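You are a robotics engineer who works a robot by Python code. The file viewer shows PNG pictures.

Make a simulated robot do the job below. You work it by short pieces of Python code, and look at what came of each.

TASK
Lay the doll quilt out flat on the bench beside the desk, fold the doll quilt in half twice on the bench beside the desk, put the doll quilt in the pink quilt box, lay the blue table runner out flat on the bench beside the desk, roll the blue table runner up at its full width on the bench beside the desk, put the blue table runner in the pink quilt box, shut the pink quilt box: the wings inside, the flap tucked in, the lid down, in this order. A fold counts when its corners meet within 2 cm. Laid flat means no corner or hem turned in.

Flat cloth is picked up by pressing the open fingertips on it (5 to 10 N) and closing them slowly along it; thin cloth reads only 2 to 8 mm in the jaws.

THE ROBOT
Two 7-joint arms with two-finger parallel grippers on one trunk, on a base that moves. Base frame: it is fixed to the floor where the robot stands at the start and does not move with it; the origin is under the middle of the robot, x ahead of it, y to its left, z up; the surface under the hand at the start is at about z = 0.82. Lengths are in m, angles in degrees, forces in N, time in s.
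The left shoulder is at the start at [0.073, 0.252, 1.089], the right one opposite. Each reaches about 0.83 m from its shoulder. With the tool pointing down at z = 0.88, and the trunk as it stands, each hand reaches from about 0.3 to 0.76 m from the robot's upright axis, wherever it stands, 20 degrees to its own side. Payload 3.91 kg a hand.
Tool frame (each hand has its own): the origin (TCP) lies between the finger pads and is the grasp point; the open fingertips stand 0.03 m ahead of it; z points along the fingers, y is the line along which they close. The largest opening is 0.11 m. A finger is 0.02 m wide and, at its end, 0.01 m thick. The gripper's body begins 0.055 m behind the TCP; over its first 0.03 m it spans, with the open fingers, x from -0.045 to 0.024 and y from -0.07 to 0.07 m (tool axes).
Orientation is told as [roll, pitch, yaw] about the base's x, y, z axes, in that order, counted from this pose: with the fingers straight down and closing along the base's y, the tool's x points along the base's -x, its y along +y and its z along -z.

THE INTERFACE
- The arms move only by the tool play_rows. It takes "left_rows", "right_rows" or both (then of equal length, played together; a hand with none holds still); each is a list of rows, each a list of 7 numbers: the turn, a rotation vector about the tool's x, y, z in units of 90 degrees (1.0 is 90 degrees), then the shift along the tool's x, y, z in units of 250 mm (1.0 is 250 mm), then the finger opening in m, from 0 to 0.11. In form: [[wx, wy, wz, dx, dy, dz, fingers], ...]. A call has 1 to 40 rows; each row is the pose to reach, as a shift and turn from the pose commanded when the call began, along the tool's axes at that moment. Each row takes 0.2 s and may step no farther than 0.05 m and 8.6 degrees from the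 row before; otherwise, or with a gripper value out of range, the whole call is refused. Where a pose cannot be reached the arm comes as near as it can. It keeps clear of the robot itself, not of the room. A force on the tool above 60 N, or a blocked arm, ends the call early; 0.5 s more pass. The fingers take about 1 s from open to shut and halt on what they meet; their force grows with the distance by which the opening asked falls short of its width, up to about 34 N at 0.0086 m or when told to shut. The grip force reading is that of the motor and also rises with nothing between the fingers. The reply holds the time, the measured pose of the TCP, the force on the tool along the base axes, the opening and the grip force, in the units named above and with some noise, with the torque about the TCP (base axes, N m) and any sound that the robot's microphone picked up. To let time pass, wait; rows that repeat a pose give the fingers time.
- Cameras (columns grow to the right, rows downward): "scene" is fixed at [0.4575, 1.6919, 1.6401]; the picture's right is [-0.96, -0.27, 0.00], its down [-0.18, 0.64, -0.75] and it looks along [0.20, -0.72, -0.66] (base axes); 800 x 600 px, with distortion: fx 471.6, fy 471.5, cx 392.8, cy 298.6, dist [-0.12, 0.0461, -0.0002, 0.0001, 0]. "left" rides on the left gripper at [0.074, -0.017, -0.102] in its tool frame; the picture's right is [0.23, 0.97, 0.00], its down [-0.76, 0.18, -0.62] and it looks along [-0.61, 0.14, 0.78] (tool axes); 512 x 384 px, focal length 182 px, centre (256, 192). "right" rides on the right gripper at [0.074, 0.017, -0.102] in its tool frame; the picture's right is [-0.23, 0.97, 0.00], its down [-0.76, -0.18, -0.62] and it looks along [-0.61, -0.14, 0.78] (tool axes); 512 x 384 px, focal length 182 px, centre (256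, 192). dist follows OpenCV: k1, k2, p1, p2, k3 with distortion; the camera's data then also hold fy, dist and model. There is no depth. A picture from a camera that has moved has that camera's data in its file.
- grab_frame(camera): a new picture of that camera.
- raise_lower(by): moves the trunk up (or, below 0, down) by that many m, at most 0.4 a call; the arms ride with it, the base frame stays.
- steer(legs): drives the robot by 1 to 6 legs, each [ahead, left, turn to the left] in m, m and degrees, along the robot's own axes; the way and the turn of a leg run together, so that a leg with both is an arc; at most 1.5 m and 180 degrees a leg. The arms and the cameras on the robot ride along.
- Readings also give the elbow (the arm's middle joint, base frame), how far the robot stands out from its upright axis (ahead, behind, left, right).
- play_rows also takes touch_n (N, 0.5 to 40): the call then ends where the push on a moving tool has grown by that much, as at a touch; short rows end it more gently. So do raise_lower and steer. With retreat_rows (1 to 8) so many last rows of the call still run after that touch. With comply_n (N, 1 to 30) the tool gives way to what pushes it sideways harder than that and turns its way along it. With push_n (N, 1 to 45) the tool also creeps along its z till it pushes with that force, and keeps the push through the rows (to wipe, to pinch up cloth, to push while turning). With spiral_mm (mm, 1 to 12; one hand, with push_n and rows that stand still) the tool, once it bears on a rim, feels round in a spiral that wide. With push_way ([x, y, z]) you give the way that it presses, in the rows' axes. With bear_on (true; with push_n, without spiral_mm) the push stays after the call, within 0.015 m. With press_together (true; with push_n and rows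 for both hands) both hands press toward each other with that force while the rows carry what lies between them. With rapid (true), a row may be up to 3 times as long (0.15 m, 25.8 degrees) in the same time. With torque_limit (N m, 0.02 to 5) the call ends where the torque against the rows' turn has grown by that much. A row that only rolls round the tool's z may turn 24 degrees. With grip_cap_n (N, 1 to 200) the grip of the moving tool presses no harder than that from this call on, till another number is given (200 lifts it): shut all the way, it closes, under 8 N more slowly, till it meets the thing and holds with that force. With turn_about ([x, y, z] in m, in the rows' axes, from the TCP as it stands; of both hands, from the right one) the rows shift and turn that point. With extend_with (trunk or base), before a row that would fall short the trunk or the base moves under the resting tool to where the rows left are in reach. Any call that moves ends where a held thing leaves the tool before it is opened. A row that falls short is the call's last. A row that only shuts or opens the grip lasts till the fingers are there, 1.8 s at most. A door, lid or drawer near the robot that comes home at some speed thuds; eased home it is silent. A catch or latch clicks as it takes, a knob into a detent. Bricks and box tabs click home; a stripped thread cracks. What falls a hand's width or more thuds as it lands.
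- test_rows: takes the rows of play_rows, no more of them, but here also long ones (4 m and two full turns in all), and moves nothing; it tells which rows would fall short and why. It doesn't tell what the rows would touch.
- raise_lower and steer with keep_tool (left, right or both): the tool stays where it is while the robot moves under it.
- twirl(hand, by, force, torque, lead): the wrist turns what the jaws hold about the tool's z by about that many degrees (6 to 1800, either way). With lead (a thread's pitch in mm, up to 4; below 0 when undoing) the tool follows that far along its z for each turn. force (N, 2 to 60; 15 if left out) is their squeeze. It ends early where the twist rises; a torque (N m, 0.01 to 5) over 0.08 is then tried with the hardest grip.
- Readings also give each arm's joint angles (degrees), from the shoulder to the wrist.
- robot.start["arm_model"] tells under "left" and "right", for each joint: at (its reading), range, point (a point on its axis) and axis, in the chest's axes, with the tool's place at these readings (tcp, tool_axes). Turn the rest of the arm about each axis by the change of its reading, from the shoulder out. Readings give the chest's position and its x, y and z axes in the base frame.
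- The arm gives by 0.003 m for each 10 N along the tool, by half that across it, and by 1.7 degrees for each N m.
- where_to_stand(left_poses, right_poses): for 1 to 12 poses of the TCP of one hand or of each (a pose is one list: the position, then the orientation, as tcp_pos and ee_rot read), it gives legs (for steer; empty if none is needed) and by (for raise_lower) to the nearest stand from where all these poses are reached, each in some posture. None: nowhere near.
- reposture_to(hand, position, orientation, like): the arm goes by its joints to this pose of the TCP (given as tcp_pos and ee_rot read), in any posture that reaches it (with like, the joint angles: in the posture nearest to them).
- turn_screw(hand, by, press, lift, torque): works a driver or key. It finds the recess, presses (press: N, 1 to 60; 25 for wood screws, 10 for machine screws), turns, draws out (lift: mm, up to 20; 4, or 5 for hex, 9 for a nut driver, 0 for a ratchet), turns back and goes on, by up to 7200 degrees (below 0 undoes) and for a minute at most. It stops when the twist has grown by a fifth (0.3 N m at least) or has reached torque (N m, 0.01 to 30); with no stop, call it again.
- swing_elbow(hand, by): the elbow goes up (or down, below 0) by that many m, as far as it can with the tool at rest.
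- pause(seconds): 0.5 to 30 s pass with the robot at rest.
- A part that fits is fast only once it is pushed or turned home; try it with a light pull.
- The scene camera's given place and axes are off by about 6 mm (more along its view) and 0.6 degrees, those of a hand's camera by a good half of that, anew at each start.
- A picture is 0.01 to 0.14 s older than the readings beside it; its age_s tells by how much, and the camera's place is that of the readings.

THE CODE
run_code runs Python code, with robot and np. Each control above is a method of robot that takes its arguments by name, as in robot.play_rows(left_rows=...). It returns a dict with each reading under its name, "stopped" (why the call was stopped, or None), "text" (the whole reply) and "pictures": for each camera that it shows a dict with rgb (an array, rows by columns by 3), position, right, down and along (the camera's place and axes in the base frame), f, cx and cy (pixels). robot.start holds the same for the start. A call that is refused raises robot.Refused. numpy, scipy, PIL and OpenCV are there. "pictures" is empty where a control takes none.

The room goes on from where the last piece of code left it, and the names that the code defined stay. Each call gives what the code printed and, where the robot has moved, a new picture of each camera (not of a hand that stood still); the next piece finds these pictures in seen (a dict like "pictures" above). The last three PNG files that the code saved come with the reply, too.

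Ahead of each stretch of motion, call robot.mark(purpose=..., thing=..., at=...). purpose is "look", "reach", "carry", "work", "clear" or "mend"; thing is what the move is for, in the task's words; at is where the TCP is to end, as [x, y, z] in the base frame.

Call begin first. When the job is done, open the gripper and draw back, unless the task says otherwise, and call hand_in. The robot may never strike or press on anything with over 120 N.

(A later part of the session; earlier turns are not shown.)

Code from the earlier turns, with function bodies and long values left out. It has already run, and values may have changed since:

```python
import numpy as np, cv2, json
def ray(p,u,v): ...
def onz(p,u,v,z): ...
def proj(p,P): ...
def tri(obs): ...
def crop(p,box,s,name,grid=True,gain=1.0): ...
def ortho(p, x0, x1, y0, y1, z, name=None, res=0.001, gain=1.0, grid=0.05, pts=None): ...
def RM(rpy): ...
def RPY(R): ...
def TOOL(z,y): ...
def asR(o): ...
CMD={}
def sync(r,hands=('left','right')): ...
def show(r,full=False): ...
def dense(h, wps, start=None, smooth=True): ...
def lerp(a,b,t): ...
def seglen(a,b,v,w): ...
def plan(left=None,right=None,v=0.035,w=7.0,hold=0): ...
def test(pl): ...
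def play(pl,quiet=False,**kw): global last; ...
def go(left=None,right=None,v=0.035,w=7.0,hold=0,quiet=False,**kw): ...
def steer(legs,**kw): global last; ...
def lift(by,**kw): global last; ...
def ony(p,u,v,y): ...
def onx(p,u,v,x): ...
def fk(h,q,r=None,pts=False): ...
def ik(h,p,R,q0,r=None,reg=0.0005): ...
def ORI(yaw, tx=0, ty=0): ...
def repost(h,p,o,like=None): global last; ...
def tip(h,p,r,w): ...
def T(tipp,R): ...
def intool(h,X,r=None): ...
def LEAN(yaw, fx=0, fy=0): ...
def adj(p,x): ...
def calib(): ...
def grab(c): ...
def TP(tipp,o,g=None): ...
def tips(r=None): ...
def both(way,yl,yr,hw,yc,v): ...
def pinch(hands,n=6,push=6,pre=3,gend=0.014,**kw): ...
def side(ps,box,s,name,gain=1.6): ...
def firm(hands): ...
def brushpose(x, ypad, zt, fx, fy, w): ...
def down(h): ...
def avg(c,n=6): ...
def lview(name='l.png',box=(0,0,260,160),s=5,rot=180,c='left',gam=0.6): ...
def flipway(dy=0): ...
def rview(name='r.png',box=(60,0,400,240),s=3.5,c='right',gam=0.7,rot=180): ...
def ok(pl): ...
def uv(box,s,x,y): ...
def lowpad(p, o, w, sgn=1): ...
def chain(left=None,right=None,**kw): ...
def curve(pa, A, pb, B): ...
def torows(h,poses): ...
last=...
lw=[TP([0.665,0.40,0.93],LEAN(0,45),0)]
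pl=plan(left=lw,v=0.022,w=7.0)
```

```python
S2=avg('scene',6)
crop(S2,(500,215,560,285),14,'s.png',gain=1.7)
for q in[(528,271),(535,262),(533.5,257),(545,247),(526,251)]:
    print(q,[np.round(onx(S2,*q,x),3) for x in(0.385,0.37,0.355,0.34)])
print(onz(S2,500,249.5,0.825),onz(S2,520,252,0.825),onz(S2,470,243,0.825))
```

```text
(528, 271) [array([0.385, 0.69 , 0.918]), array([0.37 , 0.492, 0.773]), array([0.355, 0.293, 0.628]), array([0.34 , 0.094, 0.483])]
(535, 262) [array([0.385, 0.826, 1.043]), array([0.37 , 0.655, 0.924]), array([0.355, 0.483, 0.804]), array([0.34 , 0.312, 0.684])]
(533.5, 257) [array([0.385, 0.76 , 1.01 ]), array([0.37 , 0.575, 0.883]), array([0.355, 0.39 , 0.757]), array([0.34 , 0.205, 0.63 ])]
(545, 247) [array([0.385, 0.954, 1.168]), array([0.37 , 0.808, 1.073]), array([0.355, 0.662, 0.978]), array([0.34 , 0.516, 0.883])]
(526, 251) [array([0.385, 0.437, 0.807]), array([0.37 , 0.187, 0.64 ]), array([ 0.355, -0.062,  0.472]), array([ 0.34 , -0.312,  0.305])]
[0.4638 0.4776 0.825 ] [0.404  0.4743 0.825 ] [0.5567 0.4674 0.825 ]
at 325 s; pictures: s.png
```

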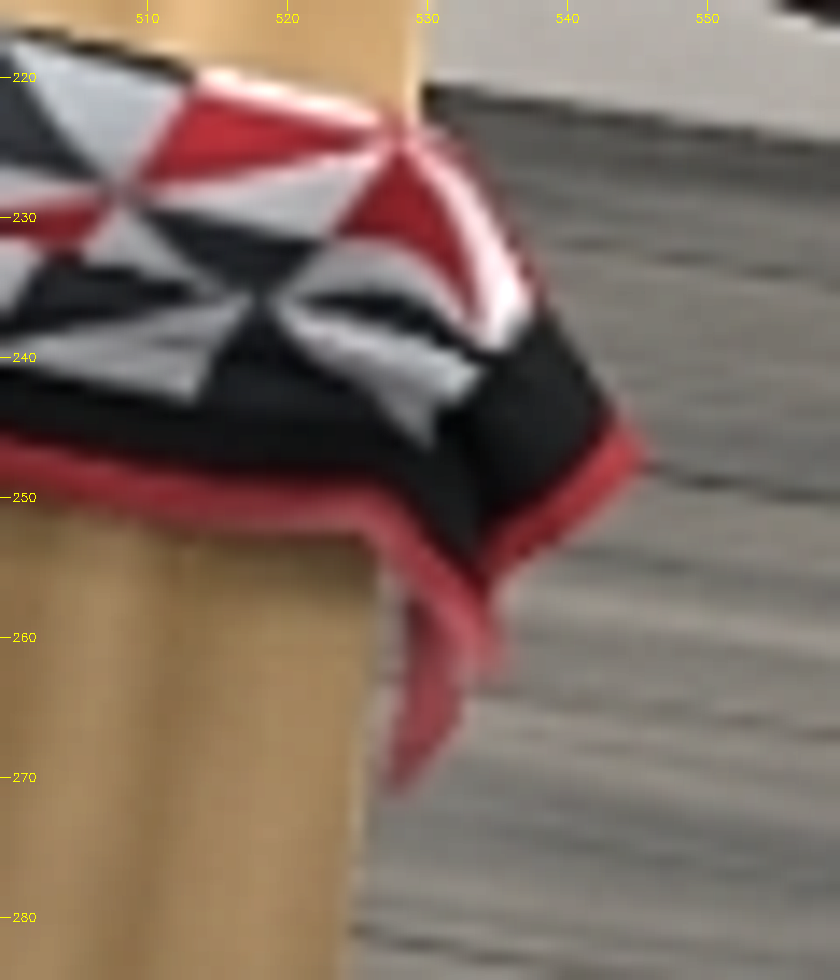

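```python
def wrist(w_): return w_[0]-0.19*w_[1][:,2]
for dy in(0,0.1,0.17):
  for hdg in(0,20):
    d=np.array([0,-dy,0]);o=ORI(-90+hdg,0,75);h_=np.array([np.cos(np.radians(hdg)),np.sin(np.radians(hdg)),0])
    rw=[TP(np.array([0.36,0.25,0.93])+d,ORI(25,0,0)@np.eye(3),0.05)]
    mid=lerp(CMD['right'],(CMD['right'][0],o,0.05),0.5)[1]
    rw=[TP(np.array([0.36,0.27,0.92])+d,mid,0.05),TP(np.array([0.375,0.465,0.83])-0.06*h_+d,o,0.05),TP(np.array([0.375,0.465,0.825])+d,o,0.05)]
    q=last['right_joint angles']
    for w_ in rw: q,e=ik('right',w_[0],w_[1],q)
    print(dy,hdg,q,e,end=' ');chain(right=rw)
```

```text
0 0 [ 64.5 -21.  -84.9  81.3 136.8  95.8 -11.9] 0.0 10 right hand would fall short: row 8, 9, 10 (row 8: the arm would meet the robot's body; short by 0.038 m and 9.0 degrees; no clear posture reaches the last pose from here; it does with the base 0.0 m ahead and 0.1 to the left; it does with the tool turned by [6.0, 21.0, 20.0] degrees about the base axes; with extend_with the robot looks for a place from which the rows are in reach)
0 20 [ 38.9 -16.2 -63.   97.2 128.2  58.9 -42.6] 0.0 10 every row is in reach
0.1 0 [ 28.1 -16.5 -57.5 104.  110.1  65.7 -38.4] 0.0 10 right hand would fall short: row 4 (row 4: joint 4 at its end (1 is at the shoulder); short by 0.021 m and 10.0 degrees; another posture of the arm reaches the last pose; with extend_with the robot looks for a place from which the rows are in reach)
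0.1 20 [ 34.1  -2.7 -57.5 115.7 136.7  58.  -50.6] 0.0 10 right hand would fall short: row 4, 5 (row 4: joint 4 at its end (1 is at the shoulder); short by 0.025 m and 11.0 degrees; another posture of the arm reaches the last pose; with extend_with the robot looks for a place from which the rows are in reach)
0.17 0 [ 23.2  -9.2 -51.9 116.6 115.7  61.6 -44.9] 0.0 10 right hand would fall short: row 4, 5, 6 (row 4: joint 4 at its end (1 is at the shoulder); short by 0.017 m and 13.0 degrees; another posture of the arm reaches the last pose; with extend_with the robot looks for a place from which the rows are in reach)
0.17 20 [ 35.5  10.2 -55.8 125.9 143.5  59.8 -48.3] 0.0 10 right hand would fall short: row 4, 5, 6, 7, 8 (row 4: joint 4 at its end (1 is at the shoulder); short by 0.012 m and 9.0 degrees; another posture of the arm reaches the last pose; with extend_with the robot looks for a place from which the rows are in reach)
at 325 s; pictures: scene
```

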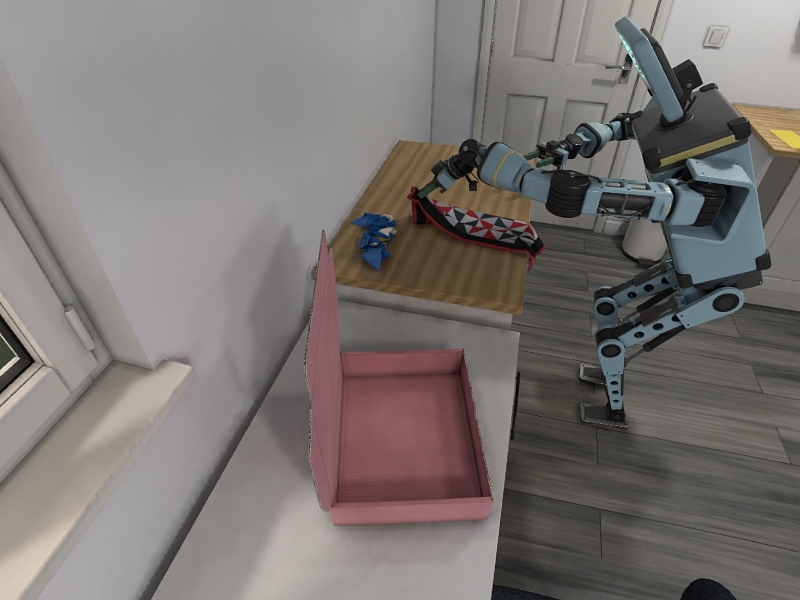

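```python
lw=[TP([0.765,0.375,0.895],LEAN(0,53),0),TP([0.775,0.365,0.878],LEAN(0,56),0),TP([0.775,0.365,0.88],LEAN(0,56),0.04),TP([0.76,0.38,0.93],LEAN(0,56),0.05),TP([0.66,0.50,0.98],LEAN(-25,50),0.05)]
pl=plan(left=lw,v=[0.02,0.02,0.02,0.03,0.04],w=7.0)
if ok(pl):
    robot.mark(purpose='mend',thing='doll quilt',at=[float(x) for x in lw[2][0]])
    r=play(pl)
    r=steer([[-0.13,0.13,0]])
    S2=avg('scene',4);R2=grab('right');L2=grab('left')
    crop(S2,(390,170,570,300),6,'s.png',gain=1.5);print(tips())
```

```text
every row is in reach
t 328.2 stopped: None
  left [0.6362, 0.499, 0.9995] [27.0, -44.1, -36.1] F [0.1, -0.6, 0.1] w 0.05 gf 0.1 q [130.4, 40.1, -97.6, 88.8, 54.8, -58.2, 36.2]
  right [0.392, 0.0668, 0.9444] [0.3, -88.1, 49.8] F [-1.4, 0.0, 0.2] w 0.0506 gf 0.0 q [49.9, 71.9, -38.5, 131.3, 136.3, 0.6, -71.2]
  | left joints allow a turn about the tool's z of: [230.0, -210.0]
  | stops so far: 1
t 330.3 stopped: None
  left [0.5074, 0.6303, 0.9996] [27.0, -44.1, -36.0] F [0.3, -0.4, -0.9] w 0.05 gf 0.1 q [130.4, 40.1, -97.6, 88.7, 54.9, -58.3, 36.2]
  right [0.2606, 0.197, 0.9457] [-1.1, -88.1, 51.1] F [0.6, -0.5, -0.2] w 0.0506 gf 0.1 q [49.9, 72.0, -38.5, 131.3, 136.3, 0.6, -71.2]
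  | stops so far: 1
[-0.2097, 0.3936, -0.1] [0.755, 0.307, 0.516, 0.639]
{'left': array([0.5305, 0.6304, 0.9804]), 'right': array([0.2799, 0.22  , 0.9447])}
at 330 s; pictures: scene, right, left, s.png
```

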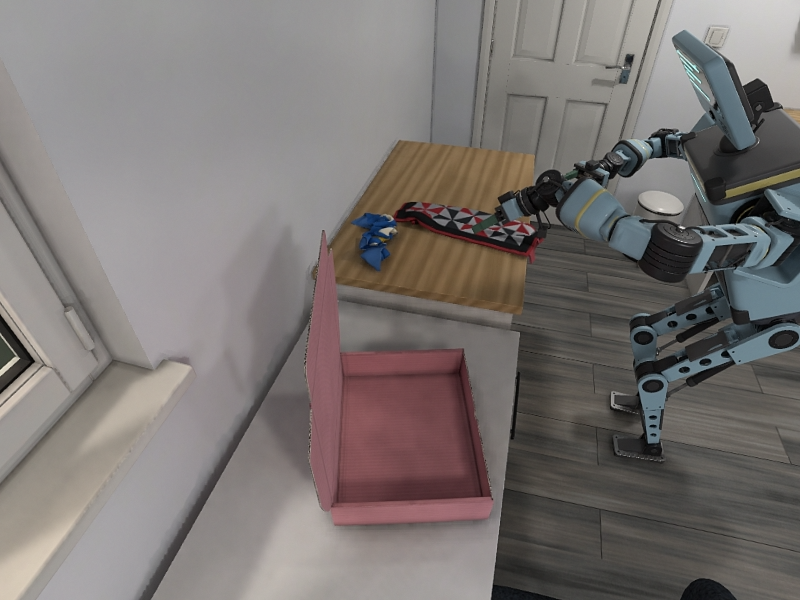

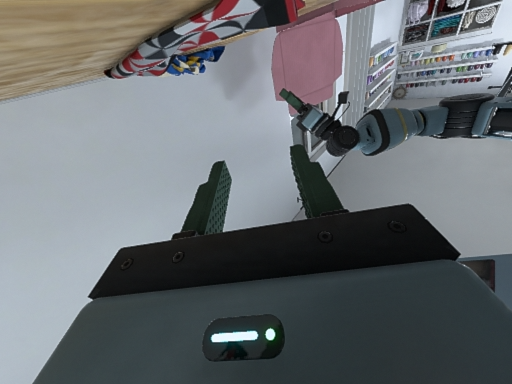

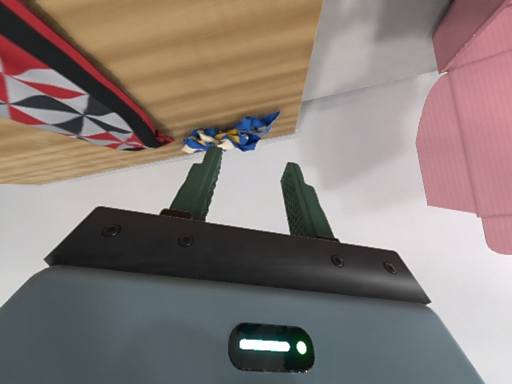

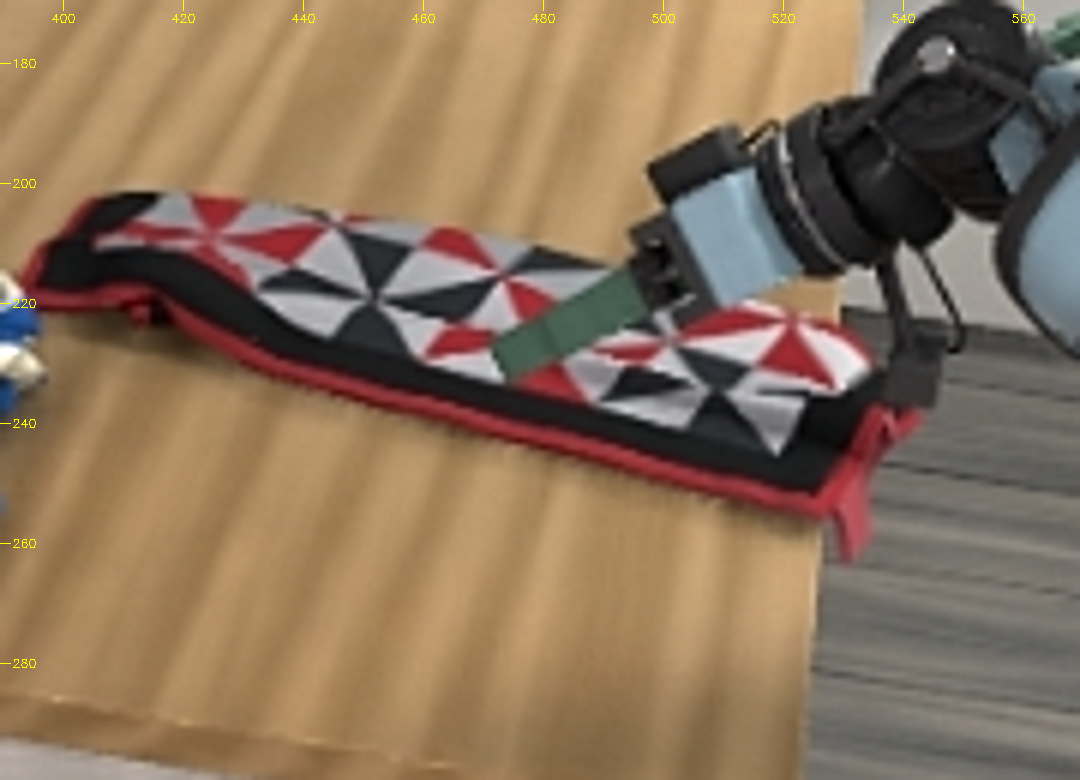

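```python
def HOR(hdg,pitch,cam):
    # level jaws (closing up/down), pointing along hdg, pitched down; cam 'L' or 'R' = side of the camera
    return ORI(hdg-90,0,90-pitch) if cam=='L' else ORI(hdg+90,0,pitch-90)
oL=HOR(-30,15,'L');oR=HOR(25,15,'R')
lw=[TP([0.37,0.60,0.94],lerp(CMD['left'],(CMD['left'][0],oL,0),0.55)[1],0.05),TP([0.275,0.515,0.82],oL,0.05)]
rw=[TP([0.275,0.28,0.91],lerp(CMD['right'],(CMD['right'][0],oR,0),0.5)[1],0.05),TP([0.27,0.35,0.86],oR,0.045)]
pl=plan(left=lw,right=rw,v=0.035,w=7.5)
if ok(pl):
    robot.mark(purpose='reach',thing='doll quilt',at=[float(x) for x in lw[-1][0]])
    r=play(pl)
    S2=avg('scene',4);R2=avg('right',2);L2=avg('left',2)
    crop(R2,(130,0,430,240),4,'r.png',gain=1.4);crop(L2,(100,0,400,240),4,'l.png',gain=1.4);print(tips())
```

```text
every row is in reach
t 333.6 stopped: None
  left [0.2484, 0.5282, 0.8277] [75.0, -0.1, -120.1] F [-0.5, -0.7, 0.4] w 0.05 gf 0.1 q [108.4, 52.5, -123.4, 134.0, -34.5, -58.8, 18.6]
  right [0.245, 0.3373, 0.8689] [-74.9, 0.0, 114.9] F [-0.6, 0.0, -0.2] w 0.0449 gf 0.0 q [109.0, 35.3, -115.7, 136.3, 161.6, 79.1, -168.0]
  | left joints allow a turn about the tool's z of: [200.0, -290.0]
  | right joints allow a turn about the tool's z of: [360.0, -20.0]
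  | stops so far: 1
{'left': array([0.2735, 0.5137, 0.8199]), 'right': array([0.2713, 0.3495, 0.8611])}
at 334 s; pictures: scene, right, left, r.png, l.png
```

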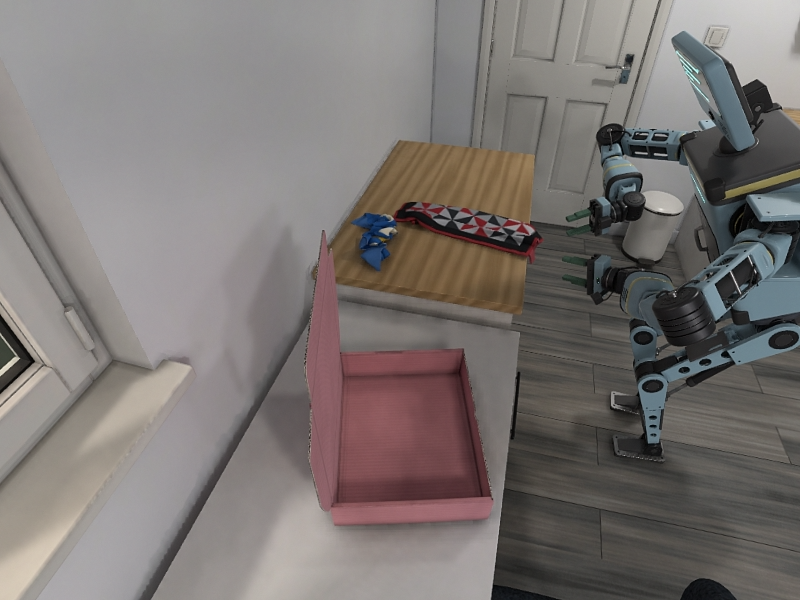

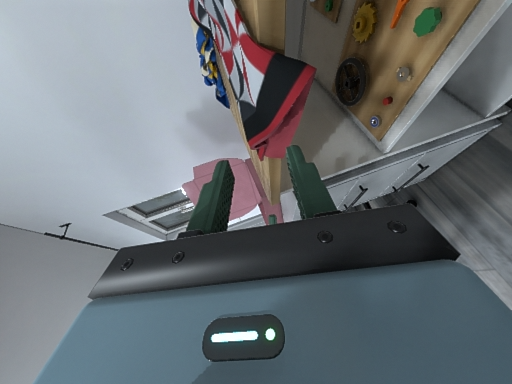

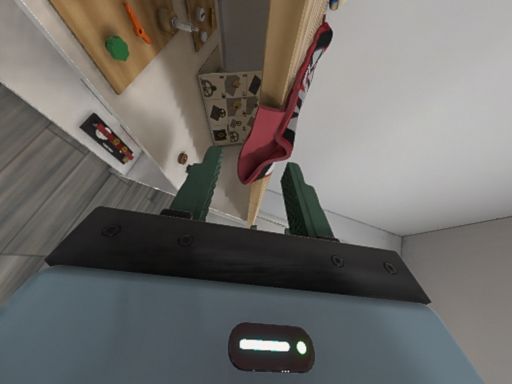

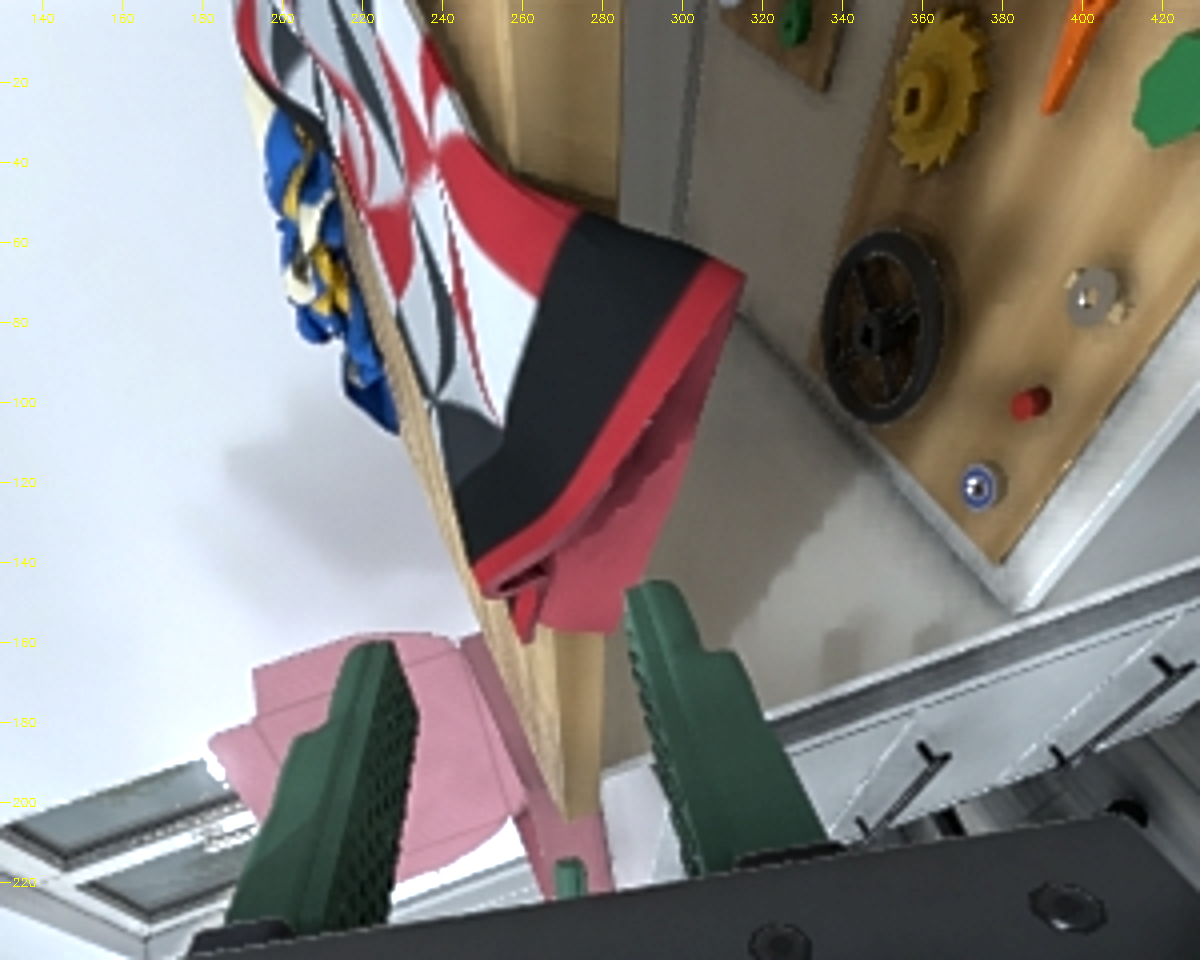

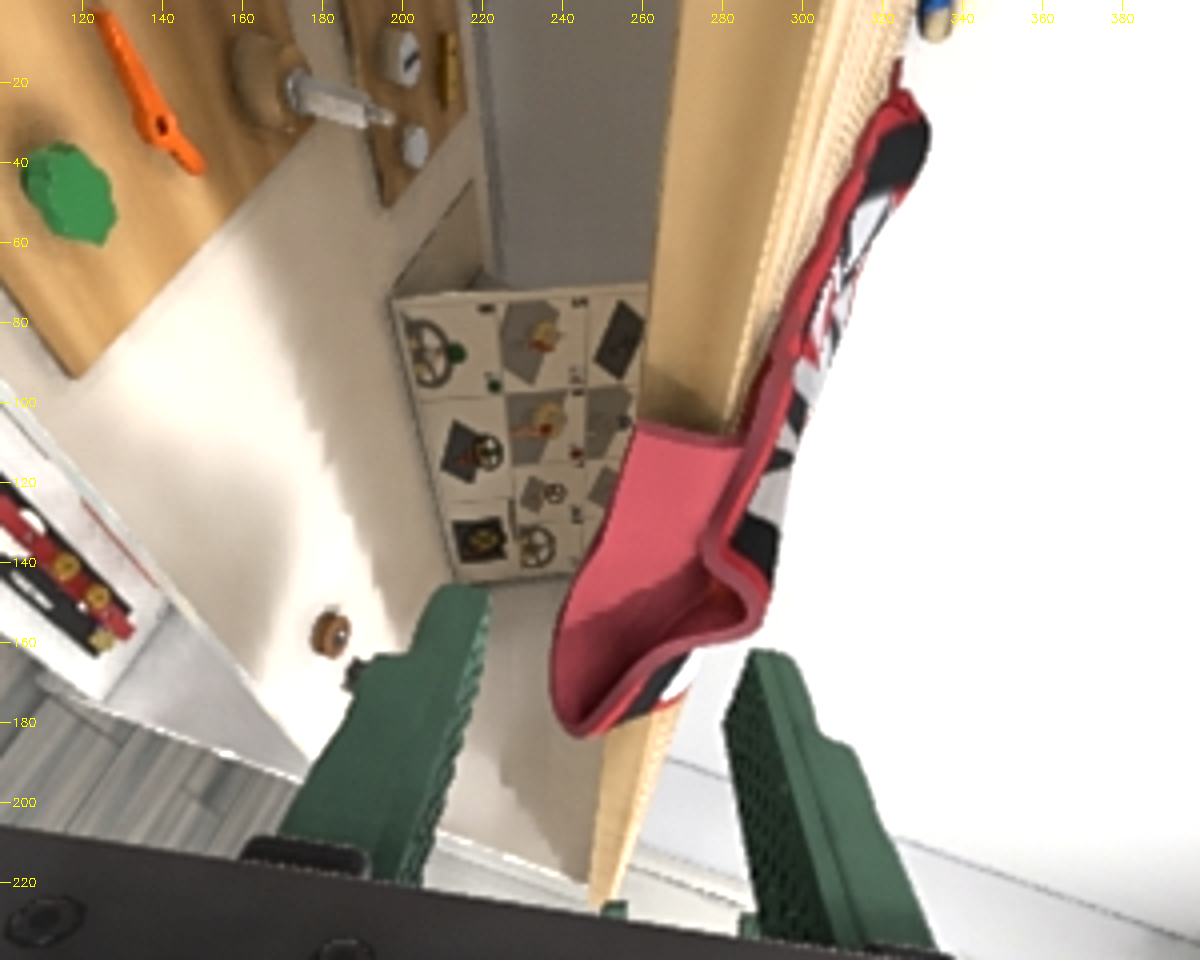

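```python
print('B',tri([(L2,258.5,106),(R2,283.5,157)]),tri([(L2,258.5,106),(R2,283.5,157),(S2,531,263)]))
print('K',tri([(L2,275.5,135),(R2,262,159.5)]),tri([(L2,275.5,135),(R2,262,159.5),(S2,526.5,255.5)]))
print('peak',tri([(L2,290,152),(R2,249,144)]))
print('crease end',tri([(L2,244,183),(R2,315,68)]))
print('B hem at edge',tri([(L2,283,110),(R2,265,155)]))
print('bench edge',[np.round(onz(L2,*q,0.8204),3) for q in[(285,100),(303,10)]],np.round(onx(L2,259,100,0.383),3))
crop(L2,(230,90,310,190),10,'l.png',gain=1.4);crop(R2,(235,115,305,175),14,'r.png',gain=1.4)
```

```text
B (array([0.365 , 0.4851, 0.7925]), [0.0008, 0.0008]) (array([0.3652, 0.483 , 0.7939]), [0.0027, 0.0012, 0.0032])
K (array([0.3554, 0.4598, 0.8275]), [0.0072, 0.0072]) (array([0.368 , 0.4659, 0.8222]), [0.0149, 0.012, 0.0178])
peak (array([0.3633, 0.4245, 0.8477]), [0.0015, 0.0015])
crease end (array([0.3345, 0.3261, 0.7839]), [0.0026, 0.0026])
B hem at edge (array([0.3775, 0.479 , 0.8212]), [0.0017, 0.0017])
bench edge [array([0.362, 0.506, 0.82 ]), array([0.333, 0.589, 0.82 ])] [0.383 0.477 0.787]
at 334 s; pictures: l.png, r.png
```

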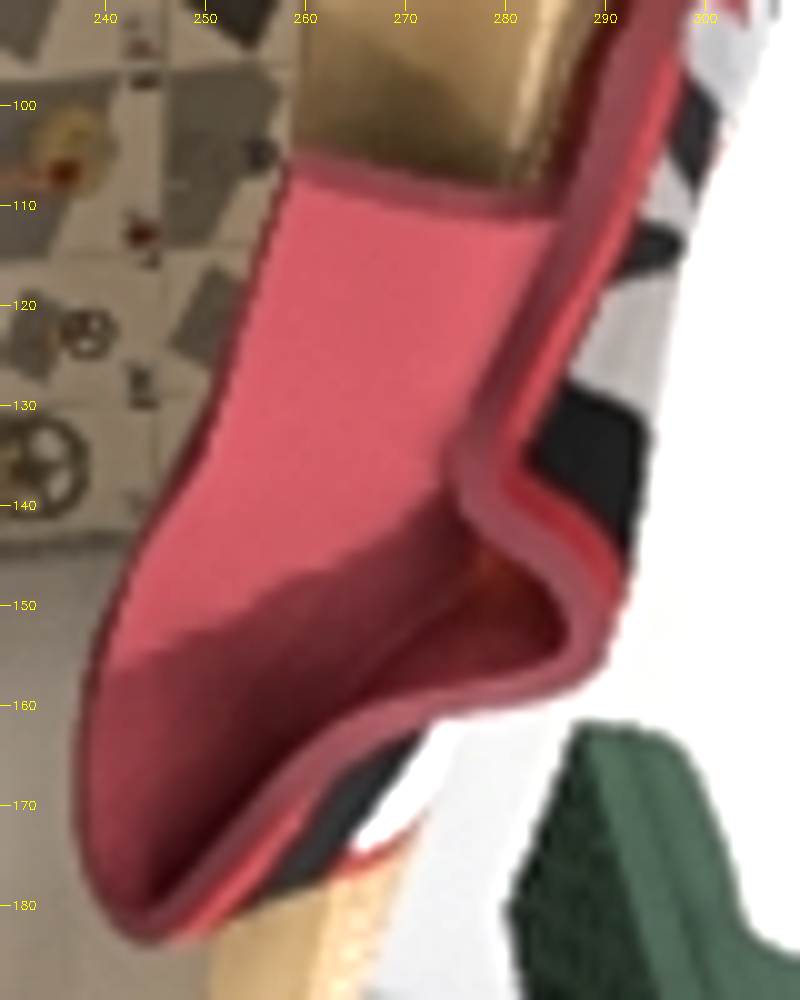

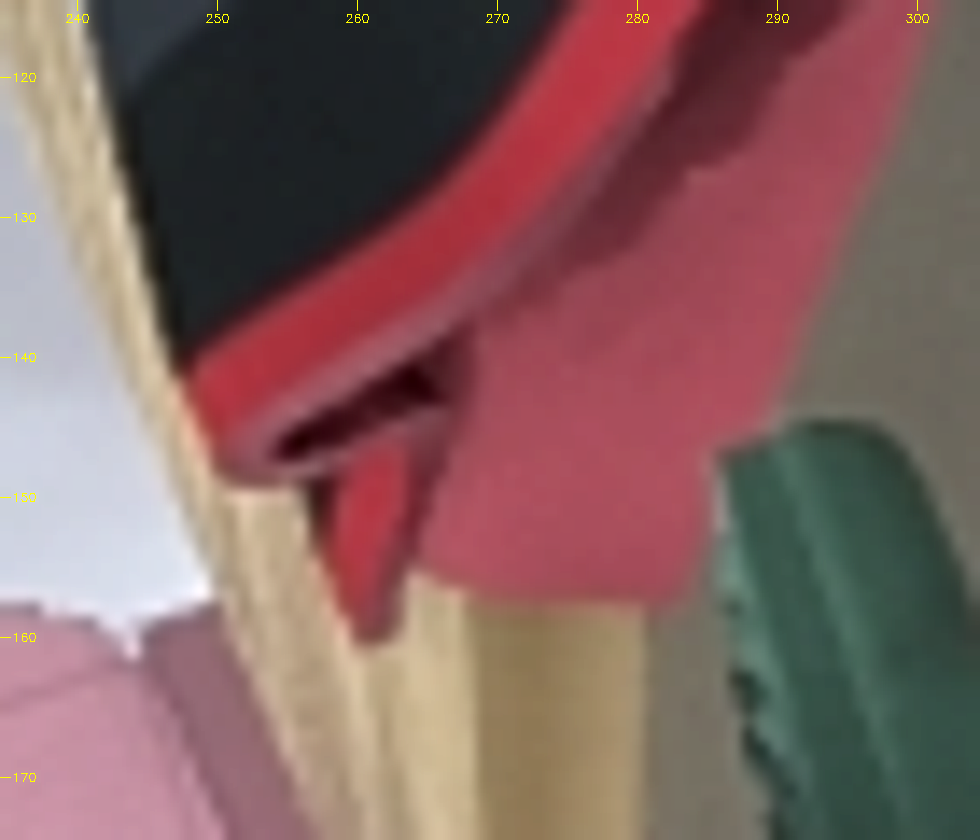

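```python
oL=HOR(-35,0,'L');print(oL[:,1],oL[:,2])
def LP_(p,o,w):
    s=1 if o[2,1]<0 else -1
    return lowpad(p,o,w,s)
lw=[LP_([0.335,0.497,0.781],oL,0.068),LP_([0.374,0.470,0.781],oL,0.068),LP_([0.373,0.470,0.792],oL,0.06),LP_([0.366,0.471,0.803],oL,0.05),LP_([0.363,0.471,0.812],oL,0.036)]
pl=plan(left=lw,v=[0.03,0.02,0.008,0.008,0.008],w=7)
if ok(pl):
    robot.mark(purpose='reach',thing='doll quilt',at=[float(x) for x in lw[-1][0]])
    r=play(pl)
    L3=avg('left',2);R3=avg('right',2);crop(L3,(190,90,330,220),7,'l.png',gain=1.4);crop(R3,(220,110,320,200),9,'r.png',gain=1.4);print(tips())
```

```text
[ 0. -0.  1.] [ 0.8192 -0.5736 -0.    ]
every row is in reach
t 336.1 stopped: None
  left [0.3382, 0.4864, 0.8297] [90.0, 0.1, -124.9] F [0.0, 0.6, 0.4] w 0.0359 gf 0.0 q [102.1, 42.6, -114.7, 111.4, -55.1, -50.9, 36.9]
  right [0.2449, 0.3372, 0.8688] [-74.9, -0.1, 114.9] F [0.1, -0.2, -0.3] w 0.0449 gf 0.1 q [108.7, 35.3, -115.9, 136.0, 161.3, 78.9, -167.8]
  | left joints allow a turn about the tool's z of: [220.0, -320.0]
  | stops so far: 1
{'left': array([0.3628, 0.4692, 0.8297]), 'right': array([0.2712, 0.3494, 0.861 ])}
at 336 s; pictures: scene, left, l.png, r.png
```

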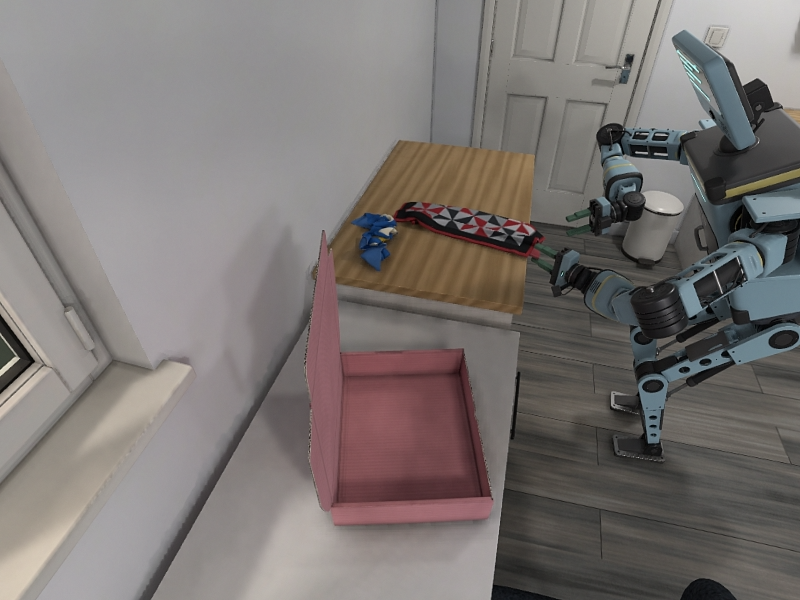

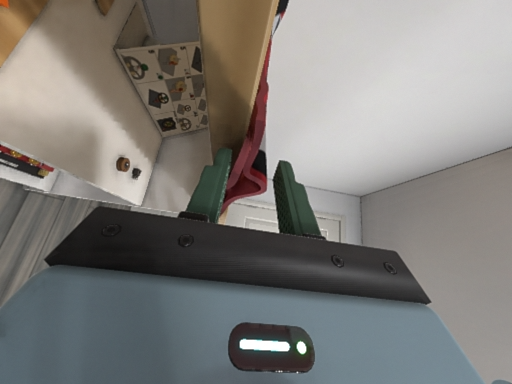

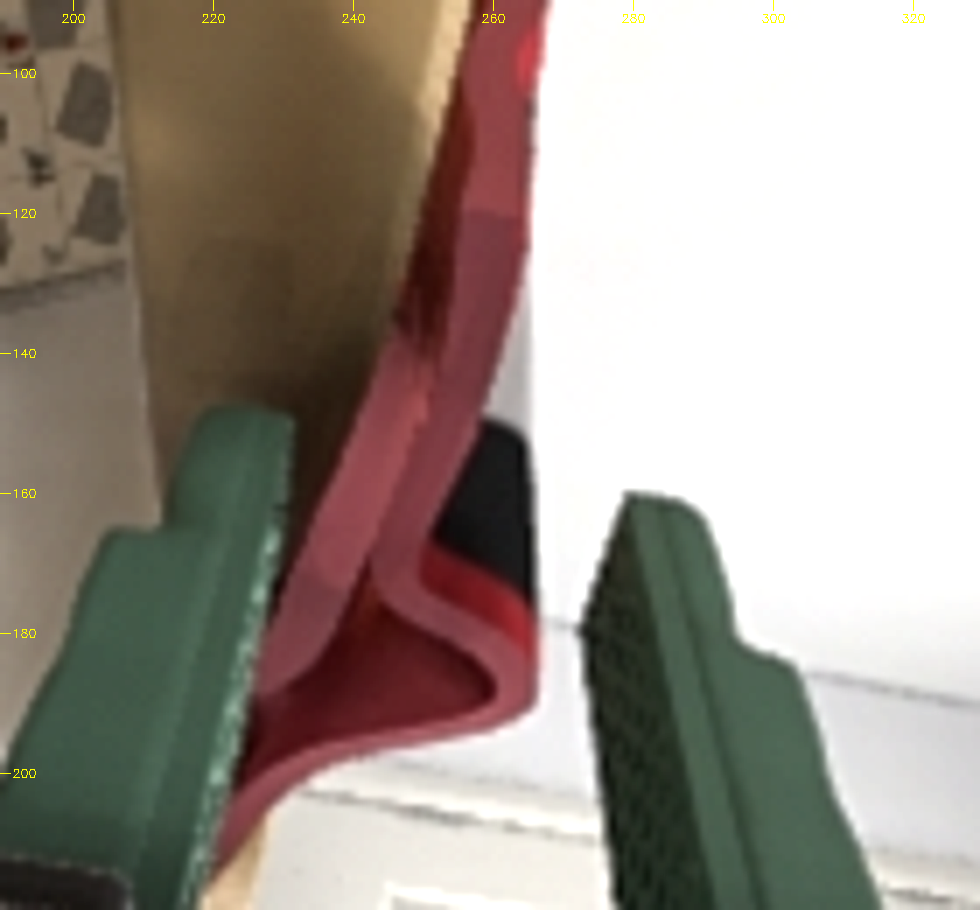

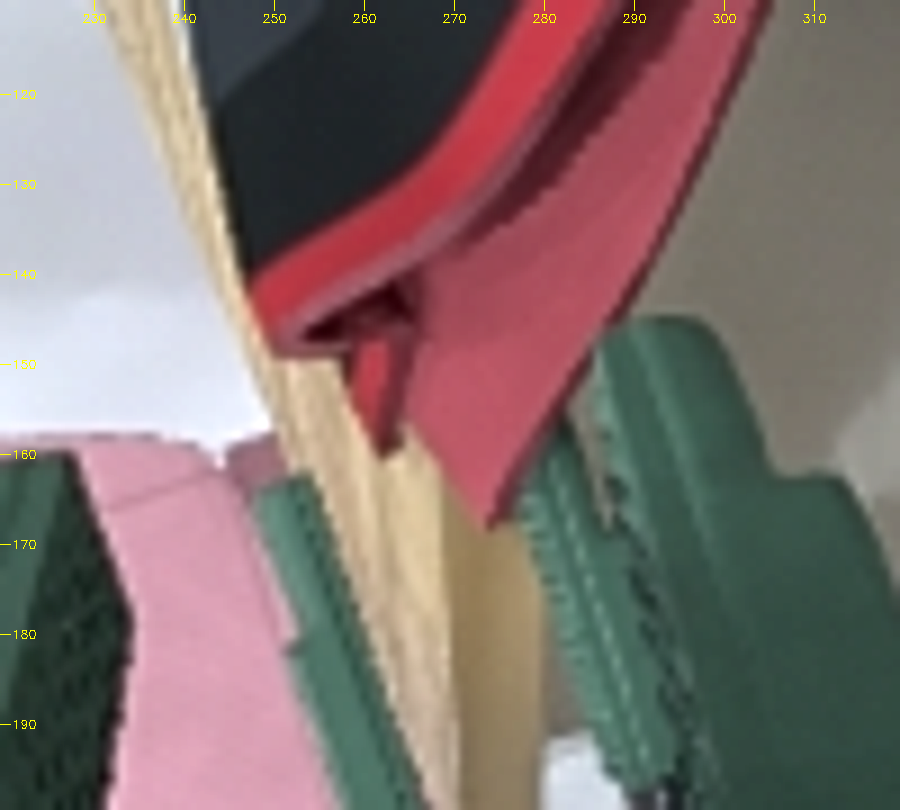

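```python
Bp=tri([(L3,233,173),(R3,274,168)]);Kp=tri([(L3,260,120),(R3,262.5,160)]);dip=tri([(L3,246,171),(R3,264,144)]);print(Bp,Kp,dip)
hL=oL[:,2];print('depth',(tips()['left']-Bp[0])@hL,'side',(Bp[0]-tips()['left'])@oL[:,0])
```

```text
(array([0.3474, 0.4818, 0.8151]), [0.0029, 0.0029]) (array([0.3835, 0.4981, 0.8256]), [0.0013, 0.0013]) (array([0.3681, 0.4403, 0.8249]), [0.0007, 0.0007])
depth 0.019832722985734855 side 0.001489138469029407
at 336 s; pictures: none, as the robot has not moved
```

```python
t=np.array([0.3645,0.4695,0.8165])
pl=plan(left=[TP(t+[0,0,0.005],oL,0.018),TP(t,oL,0.0)],v=0.01,hold=2)
r=play(pl,grip_cap_n=30)
lw=[TP([0.334,0.473,0.815],HOR(-38,0,'L'),0),TP([0.342,0.475,0.792],HOR(-44,-12,'L'),0),TP([0.358,0.476,0.778],HOR(-50,-24,'L'),0)]
pl=plan(left=lw,v=0.012,w=6)
if float(last['left_gripper_width'])>0.001 and ok(pl):
    robot.mark(purpose='work',thing='doll quilt',at=[float(x) for x in lw[-1][0]])
    r=play(pl,grip_cap_n=30)
    L3=avg('left',2);R3=avg('right',2);S3=avg('scene',3);crop(L3,(170,60,350,220),6,'l.png',gain=1.4);crop(R3,(200,80,340,210),7,'r.png',gain=1.4);crop(S3,(500,215,570,295),10,'s.png',gain=1.6);print(tips())
```

```text
t 337.2 stopped: None
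  left [0.3385, 0.4855, 0.8159] [90.1, 0.1, -125.0] F [-0.9, 0.5, 0.6] w 0.0031 gf 21.8 q [101.4, 41.3, -115.8, 109.1, -56.9, -51.7, 38.9]
  right [0.2449, 0.3372, 0.8689] [-74.9, -0.1, 114.9] F [0.2, 0.5, 0.4] w 0.0449 gf 0.0 q [108.9, 35.3, -115.8, 136.1, 161.4, 79.0, -167.8]
  | left joints allow a turn about the tool's z of: [220.0, -320.0]
  | stops so far: 1
every row is in reach
t 339.6 stopped: None
  left [0.3405, 0.495, 0.766] [113.9, 0.1, -140.0] F [-0.3, -0.1, 0.0] w 0.0028 gf 34.0 q [90.2, 31.6, -118.0, 77.3, -101.6, -70.9, 80.4]
  right [0.245, 0.3372, 0.8688] [-74.9, -0.1, 114.9] F [0.2, 0.2, 0.7] w 0.0449 gf 0.1 q [108.8, 35.3, -115.9, 136.1, 161.4, 79.0, -167.8]
  | left joints allow a turn about the tool's z of: [260.0, -90.0]
  | stops so far: 1
{'left': array([0.3581, 0.474 , 0.7782]), 'right': array([0.2713, 0.3494, 0.861 ])}
at 340 s; pictures: scene, left, l.png, r.png, s.png
```

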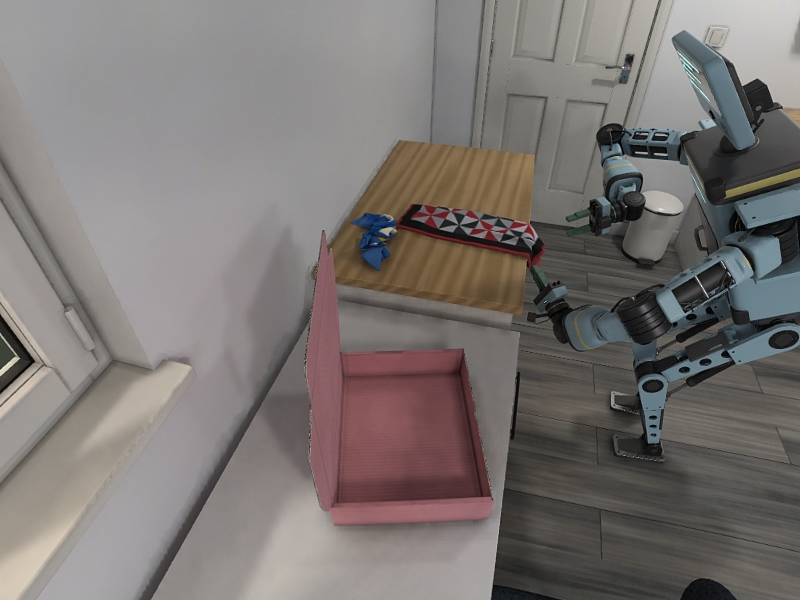

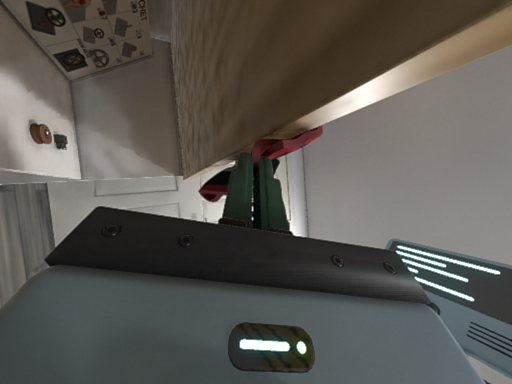

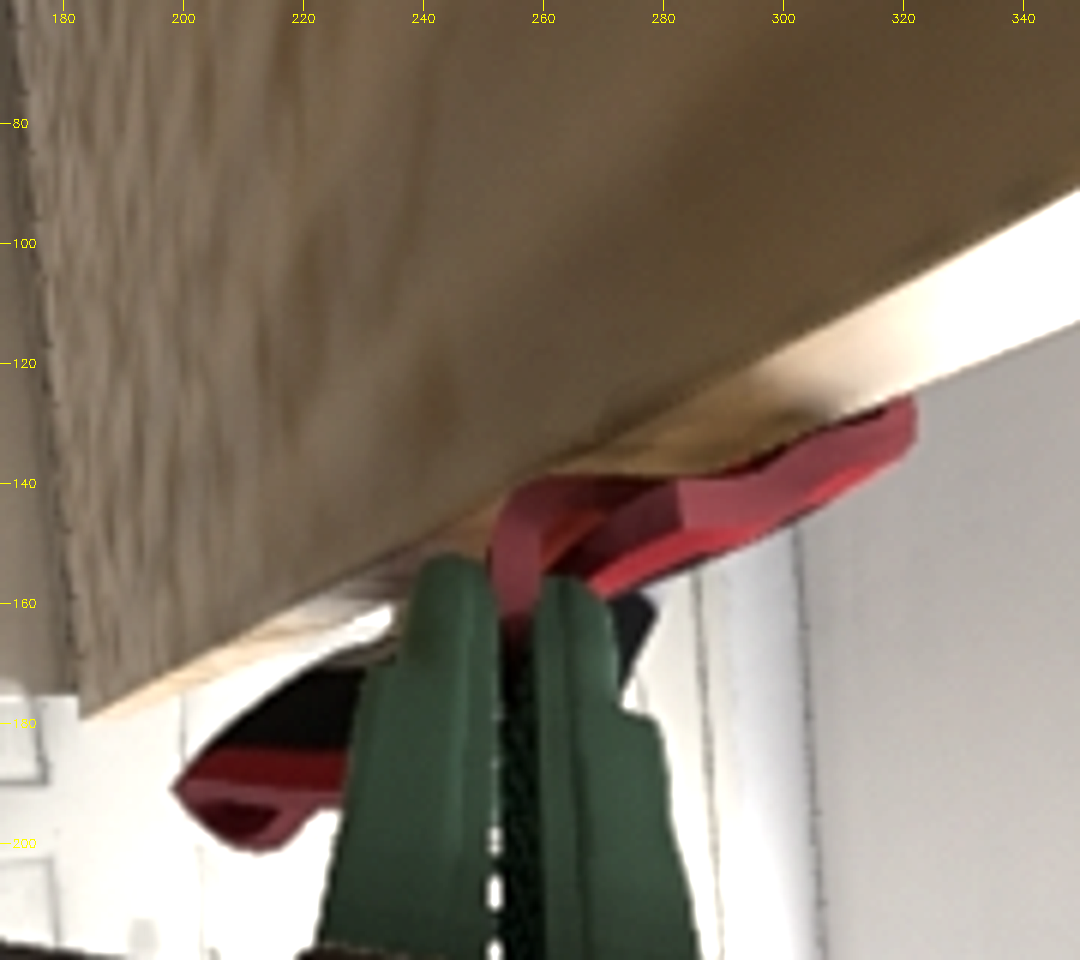

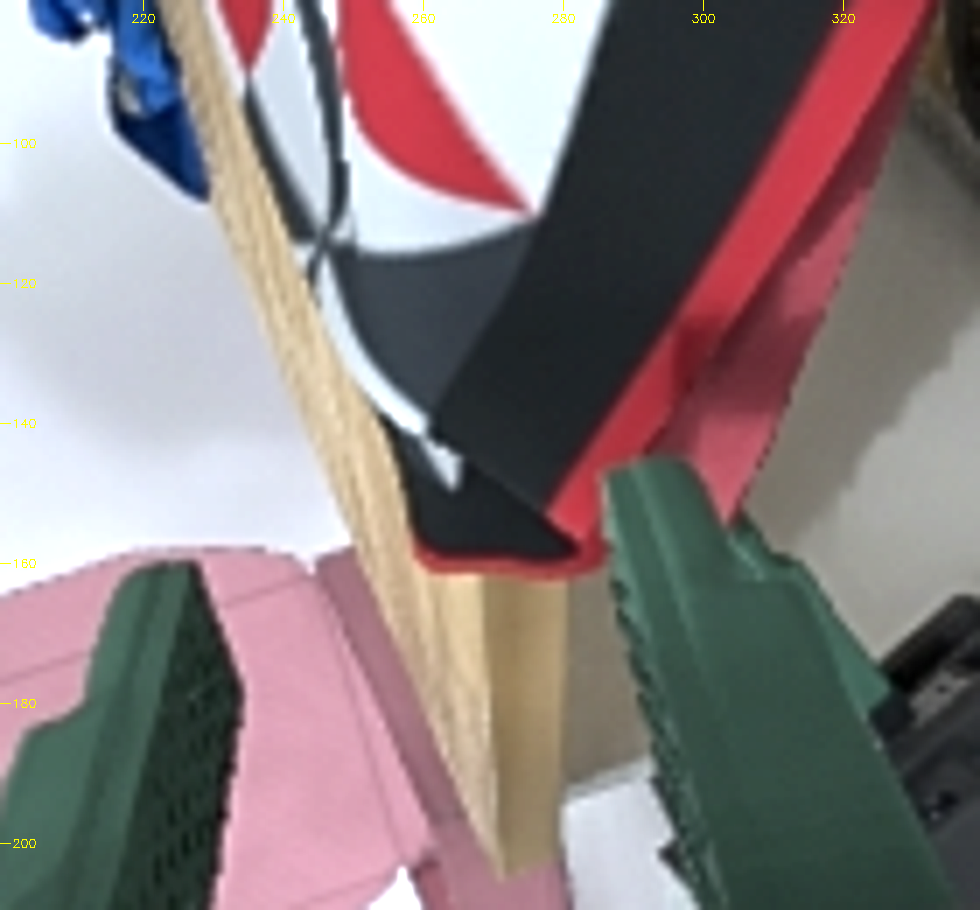

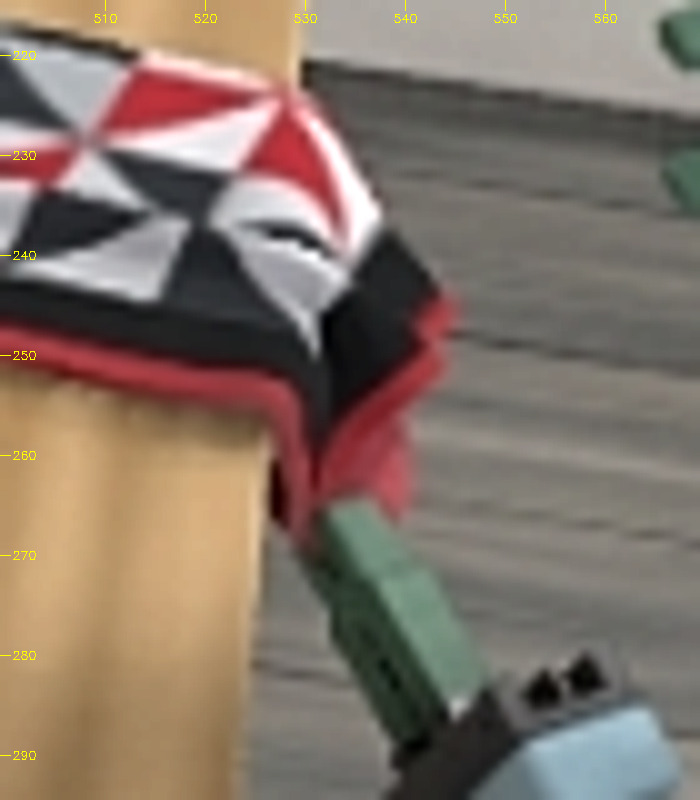

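```python
print('K',tri([(L3,283,144),(R3,286.5,160)]),tri([(L3,283,144),(S3,530,267)]))
print('ridge',tri([(R3,284,152),(S3,543.5,251)]),tri([(R3,284,152),(S3,537,256)]))
print('blk',tri([(R3,264.5,149.5),(S3,531,250)]))
A=curve(S3,[(534,259),(537,256),(541,253),(544,251),(545,245)],R3,[(287,160),(287,152),(296,138),(305,123),(319,103),(335,80),(350,55)])
crop(R3,(200,0,400,200),5,'r.png',gain=1.4)
```

```text
K (array([0.3673, 0.5014, 0.7865]), [0.0009, 0.0009]) (array([0.3678, 0.4959, 0.7916]), [0.0007, 0.0007])
ridge (array([0.3318, 0.4264, 0.8092]), [0.0007, 0.0007]) (array([0.349 , 0.4485, 0.8016]), [0.0014, 0.0014])
blk (array([0.3716, 0.4563, 0.8253]), [0.0009, 0.0009])
(534, 259) (array([0.3551, 0.4265, 0.7748]), [0.0, 0.0]) 47
(537, 256) (array([0.3468, 0.4109, 0.7771]), [0.0, 0.0]) 52
(541, 253) (array([0.3362, 0.4035, 0.7857]), [0.0, 0.0]) 48
(544, 251) (array([0.3284, 0.4023, 0.794 ]), [0.0, 0.0]) 41
(545, 245) (array([0.3202, 0.3152, 0.7598]), [0.0009, 0.0009]) 119
at 340 s; pictures: r.png
```

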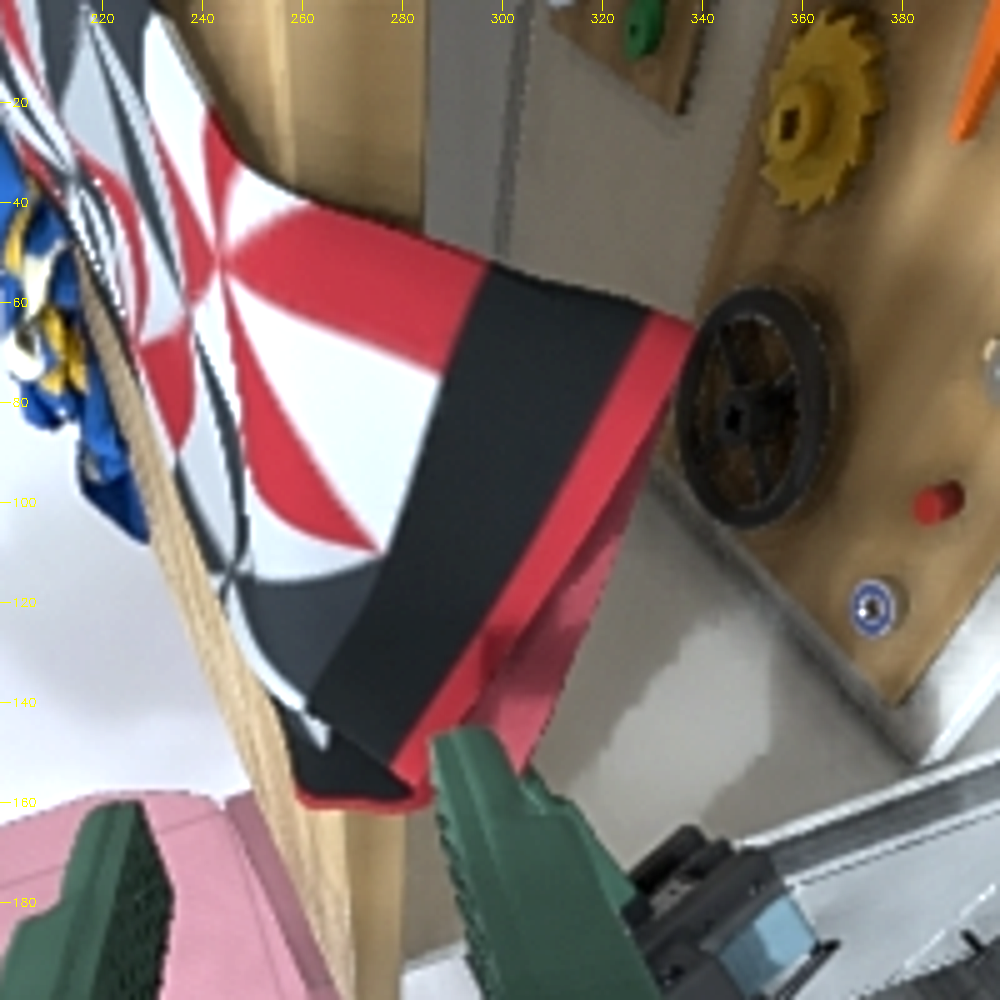

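```python
oR=HOR(33,4,'R')
rw=[LP_([0.305,0.402,0.794],oR,0.052),LP_([0.349,0.433,0.794],oR,0.052),LP_([0.352,0.438,0.826],oR,0.045),LP_([0.364,0.482,0.831],oR,0.04)]
pl=plan(right=rw,v=[0.03,0.015,0.012,0.012],w=7)
if ok(pl):
    robot.mark(purpose='reach',thing='doll quilt',at=[float(x) for x in rw[-1][0]])
    r=play(pl)
    L3=avg('left',2);R3=avg('right',2);S3=avg('scene',3);crop(L3,(220,80,400,220),6,'l.png',gain=1.4);crop(R3,(190,80,350,220),7,'r.png',gain=1.4);crop(S3,(500,215,570,295),10,'s.png',gain=1.6);print(tips())
```

```text
every row is in reach
t 343.1 stopped: None
  left [0.3405, 0.4954, 0.7661] [113.8, 0.1, -139.9] F [-0.2, 0.3, 0.8] w 0.0028 gf 33.8 q [90.4, 31.8, -117.9, 77.7, -101.5, -70.7, 80.2]
  right [0.3402, 0.4665, 0.8534] [-86.0, 0.2, 123.1] F [0.0, -0.6, 0.2] w 0.0398 gf 0.0 q [106.6, 15.7, -112.6, 103.6, 151.9, 62.2, -157.9]
  | right joints allow a turn about the tool's z of: [360.0, -40.0]
  | stops so far: 1
{'left': array([0.3582, 0.4744, 0.7782]), 'right': array([0.3653, 0.4828, 0.8513])}
at 343 s; pictures: scene, right, l.png, r.png, s.png
```

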